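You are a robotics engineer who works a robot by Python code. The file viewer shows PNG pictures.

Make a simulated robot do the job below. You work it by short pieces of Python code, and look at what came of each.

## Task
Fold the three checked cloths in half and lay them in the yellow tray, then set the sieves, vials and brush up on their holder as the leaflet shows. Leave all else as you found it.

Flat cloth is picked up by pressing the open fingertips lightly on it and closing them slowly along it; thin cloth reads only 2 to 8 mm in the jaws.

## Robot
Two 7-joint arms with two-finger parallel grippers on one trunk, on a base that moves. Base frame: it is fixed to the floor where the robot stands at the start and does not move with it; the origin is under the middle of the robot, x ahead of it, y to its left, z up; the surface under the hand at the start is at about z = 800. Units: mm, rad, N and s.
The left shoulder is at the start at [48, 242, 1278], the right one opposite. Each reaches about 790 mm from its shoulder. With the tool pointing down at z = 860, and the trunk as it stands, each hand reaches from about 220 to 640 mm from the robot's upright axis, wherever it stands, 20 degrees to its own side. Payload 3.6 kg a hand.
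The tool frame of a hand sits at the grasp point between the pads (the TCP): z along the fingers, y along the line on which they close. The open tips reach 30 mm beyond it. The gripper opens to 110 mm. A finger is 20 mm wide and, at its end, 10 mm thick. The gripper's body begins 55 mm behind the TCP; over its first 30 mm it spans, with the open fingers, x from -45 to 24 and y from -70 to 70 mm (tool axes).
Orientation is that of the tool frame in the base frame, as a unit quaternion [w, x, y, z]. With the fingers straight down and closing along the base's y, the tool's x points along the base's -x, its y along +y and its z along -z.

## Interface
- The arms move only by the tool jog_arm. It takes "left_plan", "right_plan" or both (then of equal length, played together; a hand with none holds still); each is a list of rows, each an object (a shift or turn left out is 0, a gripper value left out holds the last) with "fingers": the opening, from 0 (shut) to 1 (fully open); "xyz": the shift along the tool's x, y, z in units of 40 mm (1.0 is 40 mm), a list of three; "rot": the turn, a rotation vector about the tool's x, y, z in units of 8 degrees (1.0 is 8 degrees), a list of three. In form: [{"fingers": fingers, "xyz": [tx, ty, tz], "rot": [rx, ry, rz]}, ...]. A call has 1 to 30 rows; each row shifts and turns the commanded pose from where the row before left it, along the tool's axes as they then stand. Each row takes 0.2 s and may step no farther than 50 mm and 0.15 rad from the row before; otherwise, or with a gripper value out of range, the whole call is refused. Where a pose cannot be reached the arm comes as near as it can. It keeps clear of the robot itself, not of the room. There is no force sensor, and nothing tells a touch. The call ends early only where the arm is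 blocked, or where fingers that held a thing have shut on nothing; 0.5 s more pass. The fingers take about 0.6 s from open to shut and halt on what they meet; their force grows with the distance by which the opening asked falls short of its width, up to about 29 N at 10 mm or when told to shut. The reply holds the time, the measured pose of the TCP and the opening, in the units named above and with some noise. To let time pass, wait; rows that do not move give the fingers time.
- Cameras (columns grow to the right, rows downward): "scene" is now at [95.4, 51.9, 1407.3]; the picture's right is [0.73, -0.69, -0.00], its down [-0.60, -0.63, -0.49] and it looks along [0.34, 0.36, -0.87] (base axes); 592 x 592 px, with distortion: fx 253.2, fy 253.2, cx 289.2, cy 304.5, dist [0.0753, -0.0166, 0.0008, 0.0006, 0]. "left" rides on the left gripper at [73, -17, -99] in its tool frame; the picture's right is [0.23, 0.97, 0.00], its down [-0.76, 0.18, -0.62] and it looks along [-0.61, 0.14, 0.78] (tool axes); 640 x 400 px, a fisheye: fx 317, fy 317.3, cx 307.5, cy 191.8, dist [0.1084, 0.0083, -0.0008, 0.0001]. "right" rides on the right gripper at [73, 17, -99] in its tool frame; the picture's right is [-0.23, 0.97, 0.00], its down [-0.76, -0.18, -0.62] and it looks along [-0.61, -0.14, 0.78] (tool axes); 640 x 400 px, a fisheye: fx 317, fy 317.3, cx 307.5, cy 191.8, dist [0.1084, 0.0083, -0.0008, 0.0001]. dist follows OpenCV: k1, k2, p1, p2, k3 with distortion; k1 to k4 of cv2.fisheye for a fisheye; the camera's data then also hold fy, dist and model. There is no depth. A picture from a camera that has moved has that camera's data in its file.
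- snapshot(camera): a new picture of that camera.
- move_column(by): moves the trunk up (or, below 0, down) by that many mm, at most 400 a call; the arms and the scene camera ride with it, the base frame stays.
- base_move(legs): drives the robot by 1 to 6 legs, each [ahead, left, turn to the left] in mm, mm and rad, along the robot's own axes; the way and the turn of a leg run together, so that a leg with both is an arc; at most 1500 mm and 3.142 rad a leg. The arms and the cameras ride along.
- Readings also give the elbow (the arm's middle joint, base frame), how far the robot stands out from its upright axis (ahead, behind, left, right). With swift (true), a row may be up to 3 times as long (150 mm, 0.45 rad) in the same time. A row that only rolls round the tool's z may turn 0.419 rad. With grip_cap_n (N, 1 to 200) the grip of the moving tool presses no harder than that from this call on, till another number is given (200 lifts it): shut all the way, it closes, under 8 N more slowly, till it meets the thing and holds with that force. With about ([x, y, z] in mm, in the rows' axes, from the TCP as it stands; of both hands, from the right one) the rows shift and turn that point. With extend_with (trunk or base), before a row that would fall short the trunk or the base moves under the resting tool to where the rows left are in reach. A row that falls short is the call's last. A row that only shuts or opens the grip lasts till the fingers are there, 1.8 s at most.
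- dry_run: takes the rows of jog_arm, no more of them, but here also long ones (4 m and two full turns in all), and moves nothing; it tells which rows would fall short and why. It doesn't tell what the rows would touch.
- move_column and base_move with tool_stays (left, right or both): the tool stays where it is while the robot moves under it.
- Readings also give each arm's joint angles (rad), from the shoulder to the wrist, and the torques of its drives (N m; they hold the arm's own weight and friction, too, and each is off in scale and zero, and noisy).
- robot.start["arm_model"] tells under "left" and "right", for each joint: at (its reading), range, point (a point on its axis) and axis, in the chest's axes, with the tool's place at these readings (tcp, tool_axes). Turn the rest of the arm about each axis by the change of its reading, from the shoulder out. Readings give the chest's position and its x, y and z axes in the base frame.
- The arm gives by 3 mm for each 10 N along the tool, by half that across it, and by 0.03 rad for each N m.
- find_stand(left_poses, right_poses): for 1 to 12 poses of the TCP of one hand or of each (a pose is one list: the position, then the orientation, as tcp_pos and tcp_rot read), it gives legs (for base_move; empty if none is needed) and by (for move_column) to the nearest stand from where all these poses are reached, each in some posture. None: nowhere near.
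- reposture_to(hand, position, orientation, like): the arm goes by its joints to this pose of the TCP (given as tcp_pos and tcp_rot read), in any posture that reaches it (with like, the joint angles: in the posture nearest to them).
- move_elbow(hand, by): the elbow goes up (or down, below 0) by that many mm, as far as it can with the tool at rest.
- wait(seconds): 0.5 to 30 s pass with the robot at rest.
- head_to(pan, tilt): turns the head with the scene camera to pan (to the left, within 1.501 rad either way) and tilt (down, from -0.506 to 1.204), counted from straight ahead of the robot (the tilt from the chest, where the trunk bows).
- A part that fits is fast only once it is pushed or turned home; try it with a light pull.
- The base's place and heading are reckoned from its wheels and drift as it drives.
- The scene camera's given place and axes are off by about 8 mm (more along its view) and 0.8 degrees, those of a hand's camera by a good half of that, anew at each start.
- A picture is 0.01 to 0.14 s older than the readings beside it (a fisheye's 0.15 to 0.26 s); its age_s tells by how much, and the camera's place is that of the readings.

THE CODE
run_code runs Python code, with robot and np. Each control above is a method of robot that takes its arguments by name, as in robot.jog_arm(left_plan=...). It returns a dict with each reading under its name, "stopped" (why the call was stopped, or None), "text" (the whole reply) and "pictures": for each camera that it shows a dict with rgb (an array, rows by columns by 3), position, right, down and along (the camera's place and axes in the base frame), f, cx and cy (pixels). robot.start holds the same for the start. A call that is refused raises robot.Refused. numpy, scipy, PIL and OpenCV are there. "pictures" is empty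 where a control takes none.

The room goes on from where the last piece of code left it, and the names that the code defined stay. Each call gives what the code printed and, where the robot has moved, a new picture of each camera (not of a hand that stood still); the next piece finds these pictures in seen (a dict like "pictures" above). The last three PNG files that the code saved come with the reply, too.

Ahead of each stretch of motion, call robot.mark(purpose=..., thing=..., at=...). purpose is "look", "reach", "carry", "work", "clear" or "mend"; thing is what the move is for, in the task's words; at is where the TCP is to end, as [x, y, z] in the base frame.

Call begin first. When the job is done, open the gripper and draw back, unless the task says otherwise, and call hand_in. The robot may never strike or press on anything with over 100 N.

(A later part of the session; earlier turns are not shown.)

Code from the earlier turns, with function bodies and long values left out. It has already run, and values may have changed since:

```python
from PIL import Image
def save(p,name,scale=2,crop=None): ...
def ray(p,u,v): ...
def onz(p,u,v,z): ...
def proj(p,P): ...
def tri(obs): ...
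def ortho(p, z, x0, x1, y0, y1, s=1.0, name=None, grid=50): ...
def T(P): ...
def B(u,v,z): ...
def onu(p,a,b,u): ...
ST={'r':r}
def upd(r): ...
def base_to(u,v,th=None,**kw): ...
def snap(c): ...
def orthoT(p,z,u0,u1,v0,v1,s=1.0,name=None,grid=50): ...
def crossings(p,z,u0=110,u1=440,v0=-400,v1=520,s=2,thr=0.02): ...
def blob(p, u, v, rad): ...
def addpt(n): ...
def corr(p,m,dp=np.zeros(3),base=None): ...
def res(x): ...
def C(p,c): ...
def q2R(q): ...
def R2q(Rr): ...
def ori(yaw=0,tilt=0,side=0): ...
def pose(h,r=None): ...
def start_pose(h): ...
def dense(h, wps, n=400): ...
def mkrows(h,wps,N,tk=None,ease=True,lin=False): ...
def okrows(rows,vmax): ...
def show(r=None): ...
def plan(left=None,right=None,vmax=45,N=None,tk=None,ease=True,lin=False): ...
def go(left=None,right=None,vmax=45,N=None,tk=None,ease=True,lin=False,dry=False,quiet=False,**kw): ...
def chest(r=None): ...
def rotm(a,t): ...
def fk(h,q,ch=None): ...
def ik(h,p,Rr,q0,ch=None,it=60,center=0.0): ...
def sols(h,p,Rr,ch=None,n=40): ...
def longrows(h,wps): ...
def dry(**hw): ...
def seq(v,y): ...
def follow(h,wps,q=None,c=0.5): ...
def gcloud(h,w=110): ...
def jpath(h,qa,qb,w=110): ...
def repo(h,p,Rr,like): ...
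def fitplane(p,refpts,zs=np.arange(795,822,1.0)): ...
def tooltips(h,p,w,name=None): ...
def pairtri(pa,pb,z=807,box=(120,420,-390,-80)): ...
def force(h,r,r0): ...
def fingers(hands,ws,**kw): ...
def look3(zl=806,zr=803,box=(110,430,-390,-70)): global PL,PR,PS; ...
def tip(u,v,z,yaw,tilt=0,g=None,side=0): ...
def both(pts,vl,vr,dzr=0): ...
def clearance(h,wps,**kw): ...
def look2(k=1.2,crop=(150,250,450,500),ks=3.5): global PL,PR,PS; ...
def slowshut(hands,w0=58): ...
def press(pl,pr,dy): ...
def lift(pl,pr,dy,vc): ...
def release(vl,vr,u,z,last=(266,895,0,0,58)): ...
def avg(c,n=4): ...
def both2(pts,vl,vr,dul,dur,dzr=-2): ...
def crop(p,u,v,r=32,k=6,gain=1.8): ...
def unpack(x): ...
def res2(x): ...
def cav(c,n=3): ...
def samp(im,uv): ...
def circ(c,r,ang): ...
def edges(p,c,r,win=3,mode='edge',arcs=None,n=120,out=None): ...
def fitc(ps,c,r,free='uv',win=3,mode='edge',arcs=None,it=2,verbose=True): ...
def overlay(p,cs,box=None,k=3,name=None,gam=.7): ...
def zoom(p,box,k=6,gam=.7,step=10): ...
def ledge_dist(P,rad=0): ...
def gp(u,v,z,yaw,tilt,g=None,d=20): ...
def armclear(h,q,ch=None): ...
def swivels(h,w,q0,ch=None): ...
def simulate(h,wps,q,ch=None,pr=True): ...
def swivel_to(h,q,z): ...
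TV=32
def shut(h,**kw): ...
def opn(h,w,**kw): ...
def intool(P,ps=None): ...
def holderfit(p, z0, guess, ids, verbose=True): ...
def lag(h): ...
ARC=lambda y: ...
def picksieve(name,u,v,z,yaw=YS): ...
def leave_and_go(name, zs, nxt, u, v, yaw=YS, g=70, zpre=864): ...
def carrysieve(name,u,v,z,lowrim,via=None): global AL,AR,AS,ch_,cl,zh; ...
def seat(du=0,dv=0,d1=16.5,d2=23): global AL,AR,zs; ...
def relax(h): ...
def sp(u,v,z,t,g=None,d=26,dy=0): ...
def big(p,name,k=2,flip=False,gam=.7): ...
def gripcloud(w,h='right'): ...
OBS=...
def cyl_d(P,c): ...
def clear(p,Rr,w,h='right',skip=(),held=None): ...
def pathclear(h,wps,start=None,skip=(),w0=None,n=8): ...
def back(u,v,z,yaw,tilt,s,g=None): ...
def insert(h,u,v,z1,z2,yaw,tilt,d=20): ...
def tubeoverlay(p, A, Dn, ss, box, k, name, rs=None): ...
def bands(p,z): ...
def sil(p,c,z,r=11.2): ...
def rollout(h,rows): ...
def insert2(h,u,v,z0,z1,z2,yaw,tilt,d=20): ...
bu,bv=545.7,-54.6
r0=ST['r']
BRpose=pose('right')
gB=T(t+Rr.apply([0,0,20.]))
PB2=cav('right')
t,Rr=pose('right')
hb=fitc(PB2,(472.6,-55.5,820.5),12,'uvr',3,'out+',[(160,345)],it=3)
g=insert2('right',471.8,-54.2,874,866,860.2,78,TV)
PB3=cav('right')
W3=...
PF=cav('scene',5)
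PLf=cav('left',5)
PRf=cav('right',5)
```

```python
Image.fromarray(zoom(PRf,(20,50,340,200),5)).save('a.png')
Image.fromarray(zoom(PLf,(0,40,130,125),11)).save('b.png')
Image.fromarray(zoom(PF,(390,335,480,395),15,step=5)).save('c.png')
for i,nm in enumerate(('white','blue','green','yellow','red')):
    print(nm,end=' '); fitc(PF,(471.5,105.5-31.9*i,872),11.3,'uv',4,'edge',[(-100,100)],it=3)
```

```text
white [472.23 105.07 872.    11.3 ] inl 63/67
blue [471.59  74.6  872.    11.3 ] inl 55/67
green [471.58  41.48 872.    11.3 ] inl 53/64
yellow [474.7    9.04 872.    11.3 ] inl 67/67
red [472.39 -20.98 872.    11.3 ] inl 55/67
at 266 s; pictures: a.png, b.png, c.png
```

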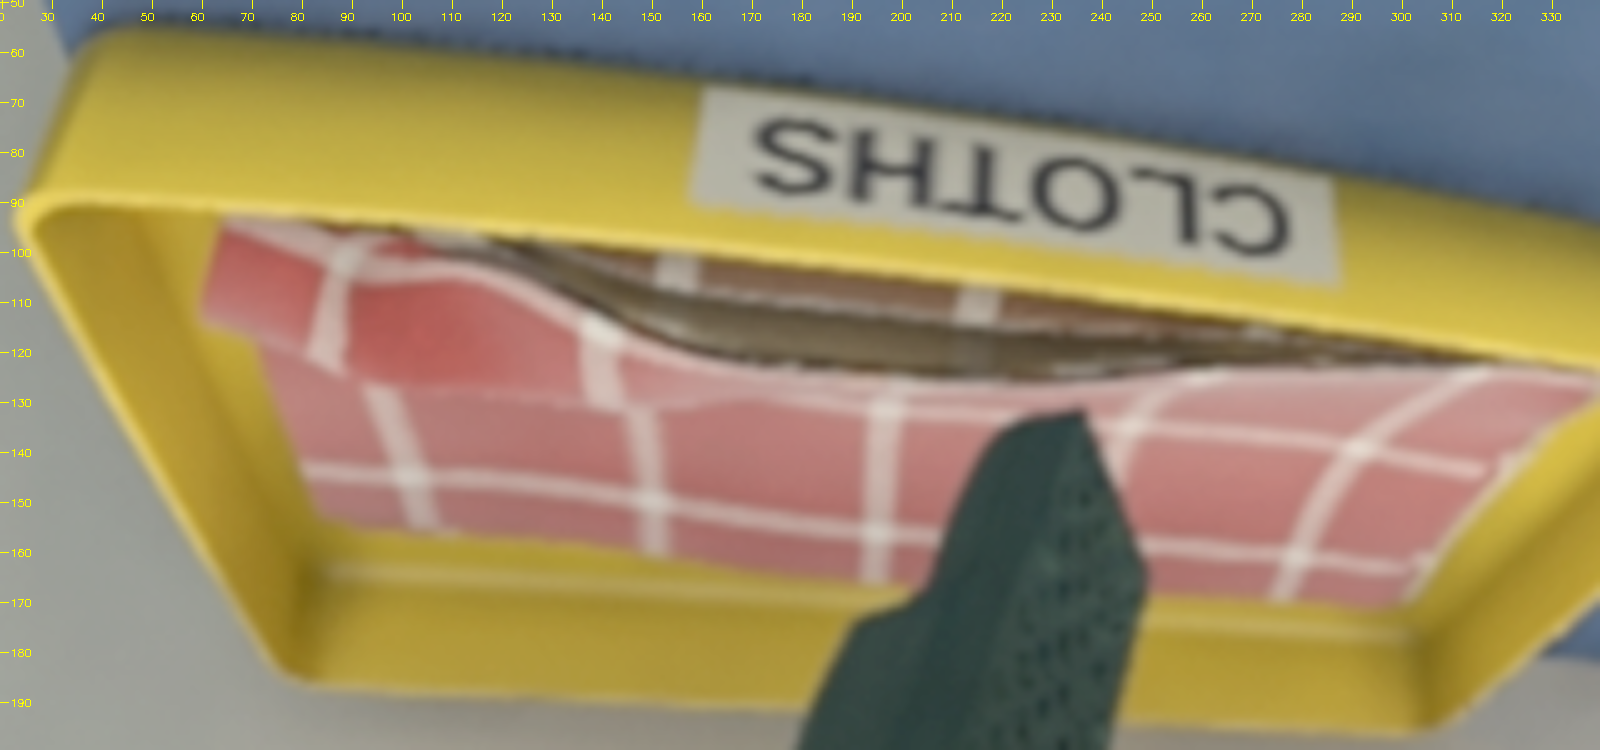

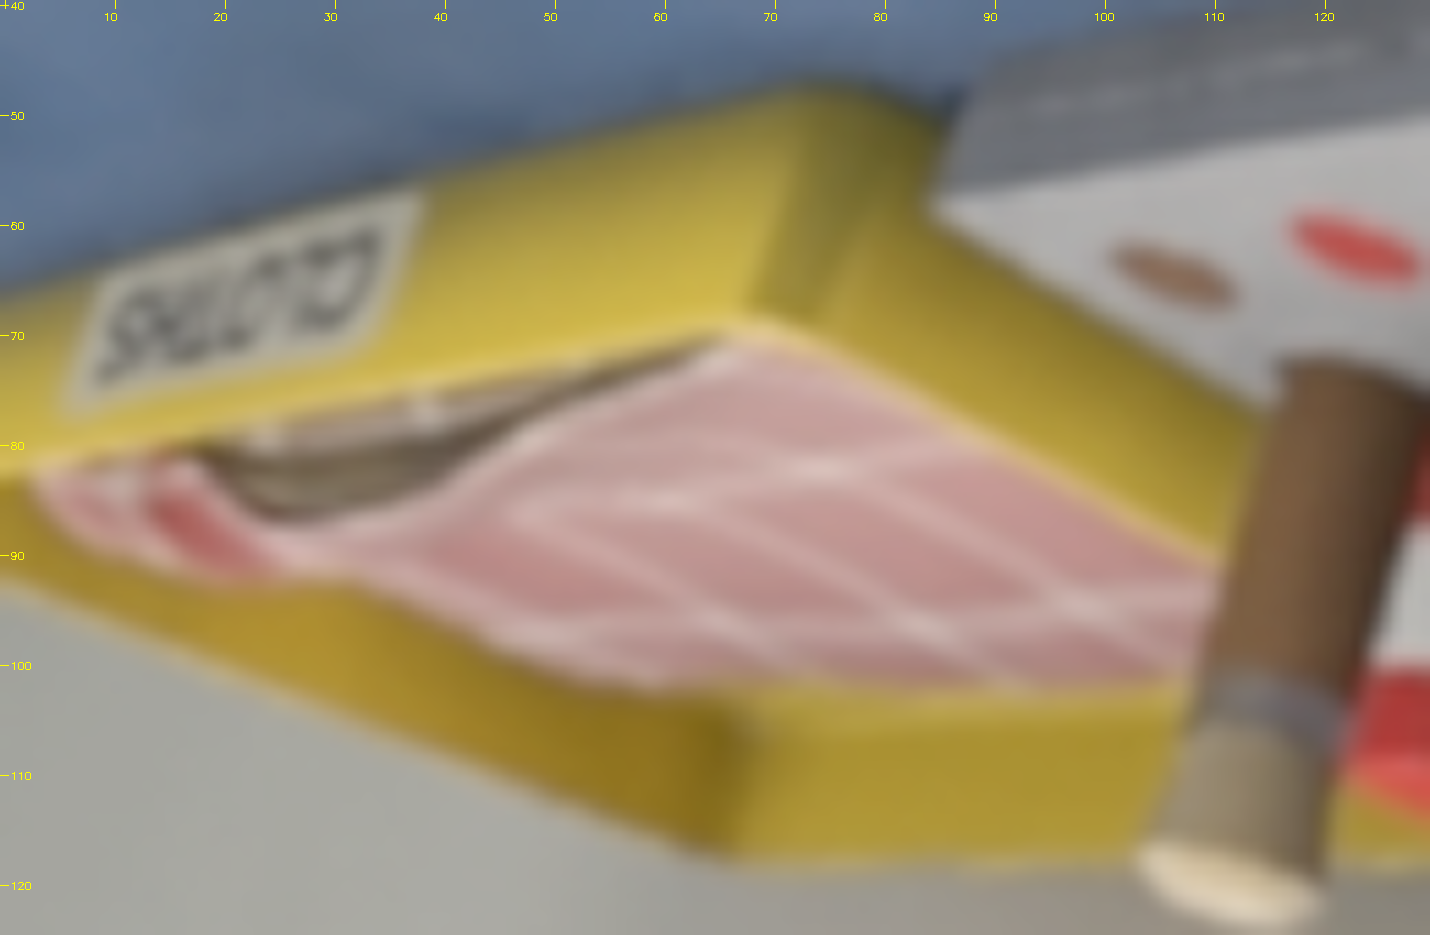

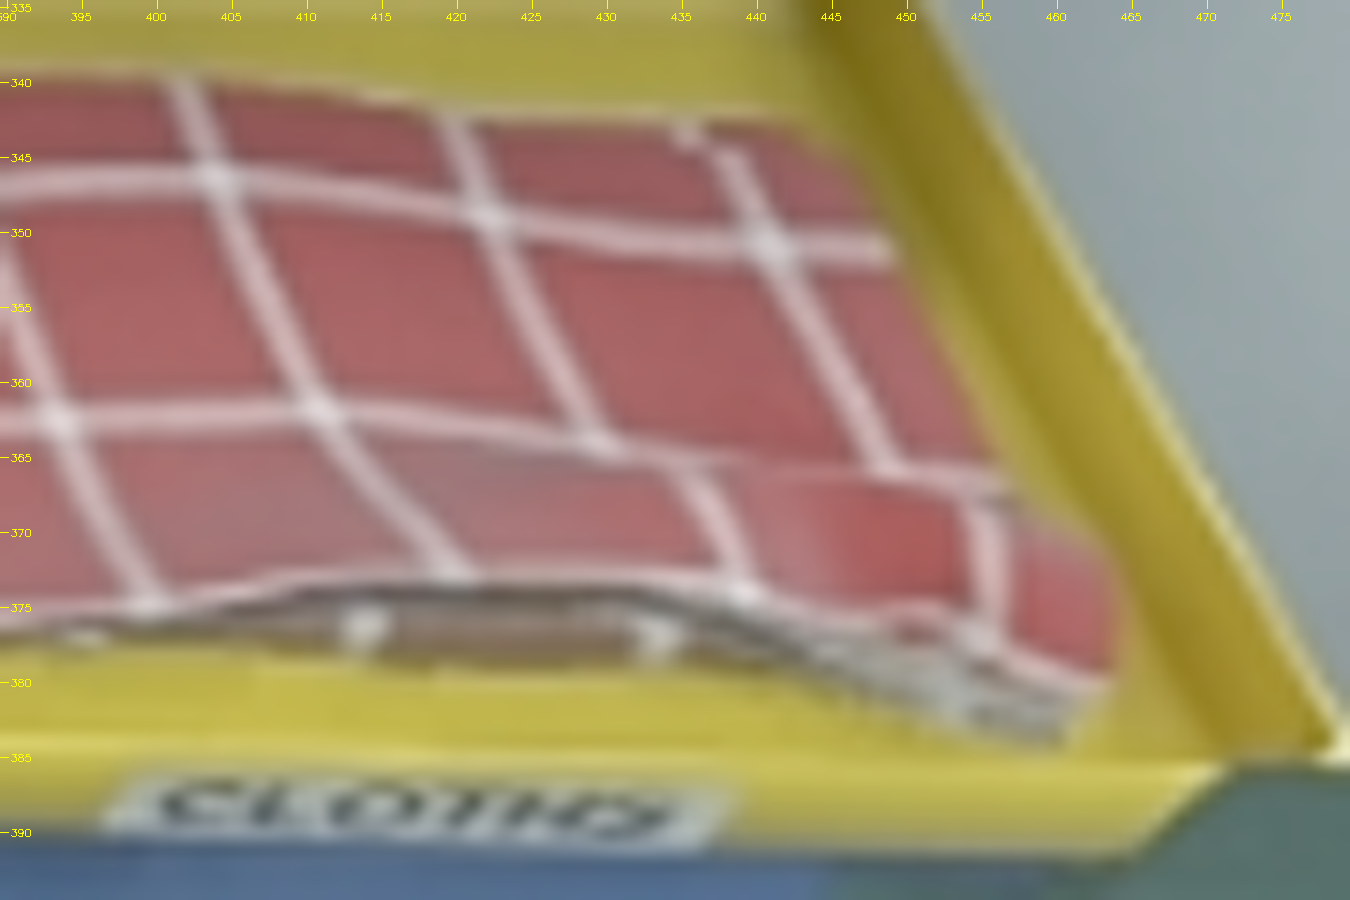

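```python
for a,b in (((420,372.8),(197.5,127.5)),((439,374),(139,116)),((455,377),(89,102)),((399.5,375),(260,125)),((379.5,376.3),(313,124.5)),((410.7,362),(197,131.5)),((393.5,362.5),(245,135)),((404,346.3),(195,156)),((422.3,349),(150.5,150)),((441,351),(102,145)),((413.7,376.3),(215,110)),((433.3,377),(155,104))):
    X,e=tri([(PF,*a),(PRf,*b)]); print(a,T(X),e)
X,e=tri([(PF,478.5,384),(PRf,26,94)]); print('rim',T(X),e)
```

```text
(420, 372.8) [ 449.9 -250.8  832.6] [0.5, 0.5]
(439, 374) [ 449.8 -299.6  827.7] [0.6, 0.6]
(455, 377) [ 446.  -340.4  821. ] [1.1, 1.1]
(399.5, 375) [ 444.4 -198.1  827.6] [0.2, 0.2]
(379.5, 376.3) [ 442.  -147.5  821.8] [0.8, 0.8]
(410.7, 362) [ 493.2 -248.2  811.3] [0.9, 0.9]
(393.5, 362.5) [ 490.  -200.3  811.8] [0.9, 0.9]
(404, 346.3) [ 544.  -245.3  812.5] [1.3, 1.3]
(422.3, 349) [ 535.3 -293.6  813.4] [1.4, 1.4]
(441, 351) [ 529.6 -343.1  814. ] [1.2, 1.2]
(413.7, 376.3) [ 446.6 -238.   817. ] [1.2, 1.2]
(433.3, 377) [ 446.3 -287.9  817.2] [0.9, 0.9]
rim [ 422.1 -379.5  834.1] [0.7, 0.7]
at 266 s; pictures: none, as the robot has not moved
```

Request:
hand_in()

```text
Handed in.
```

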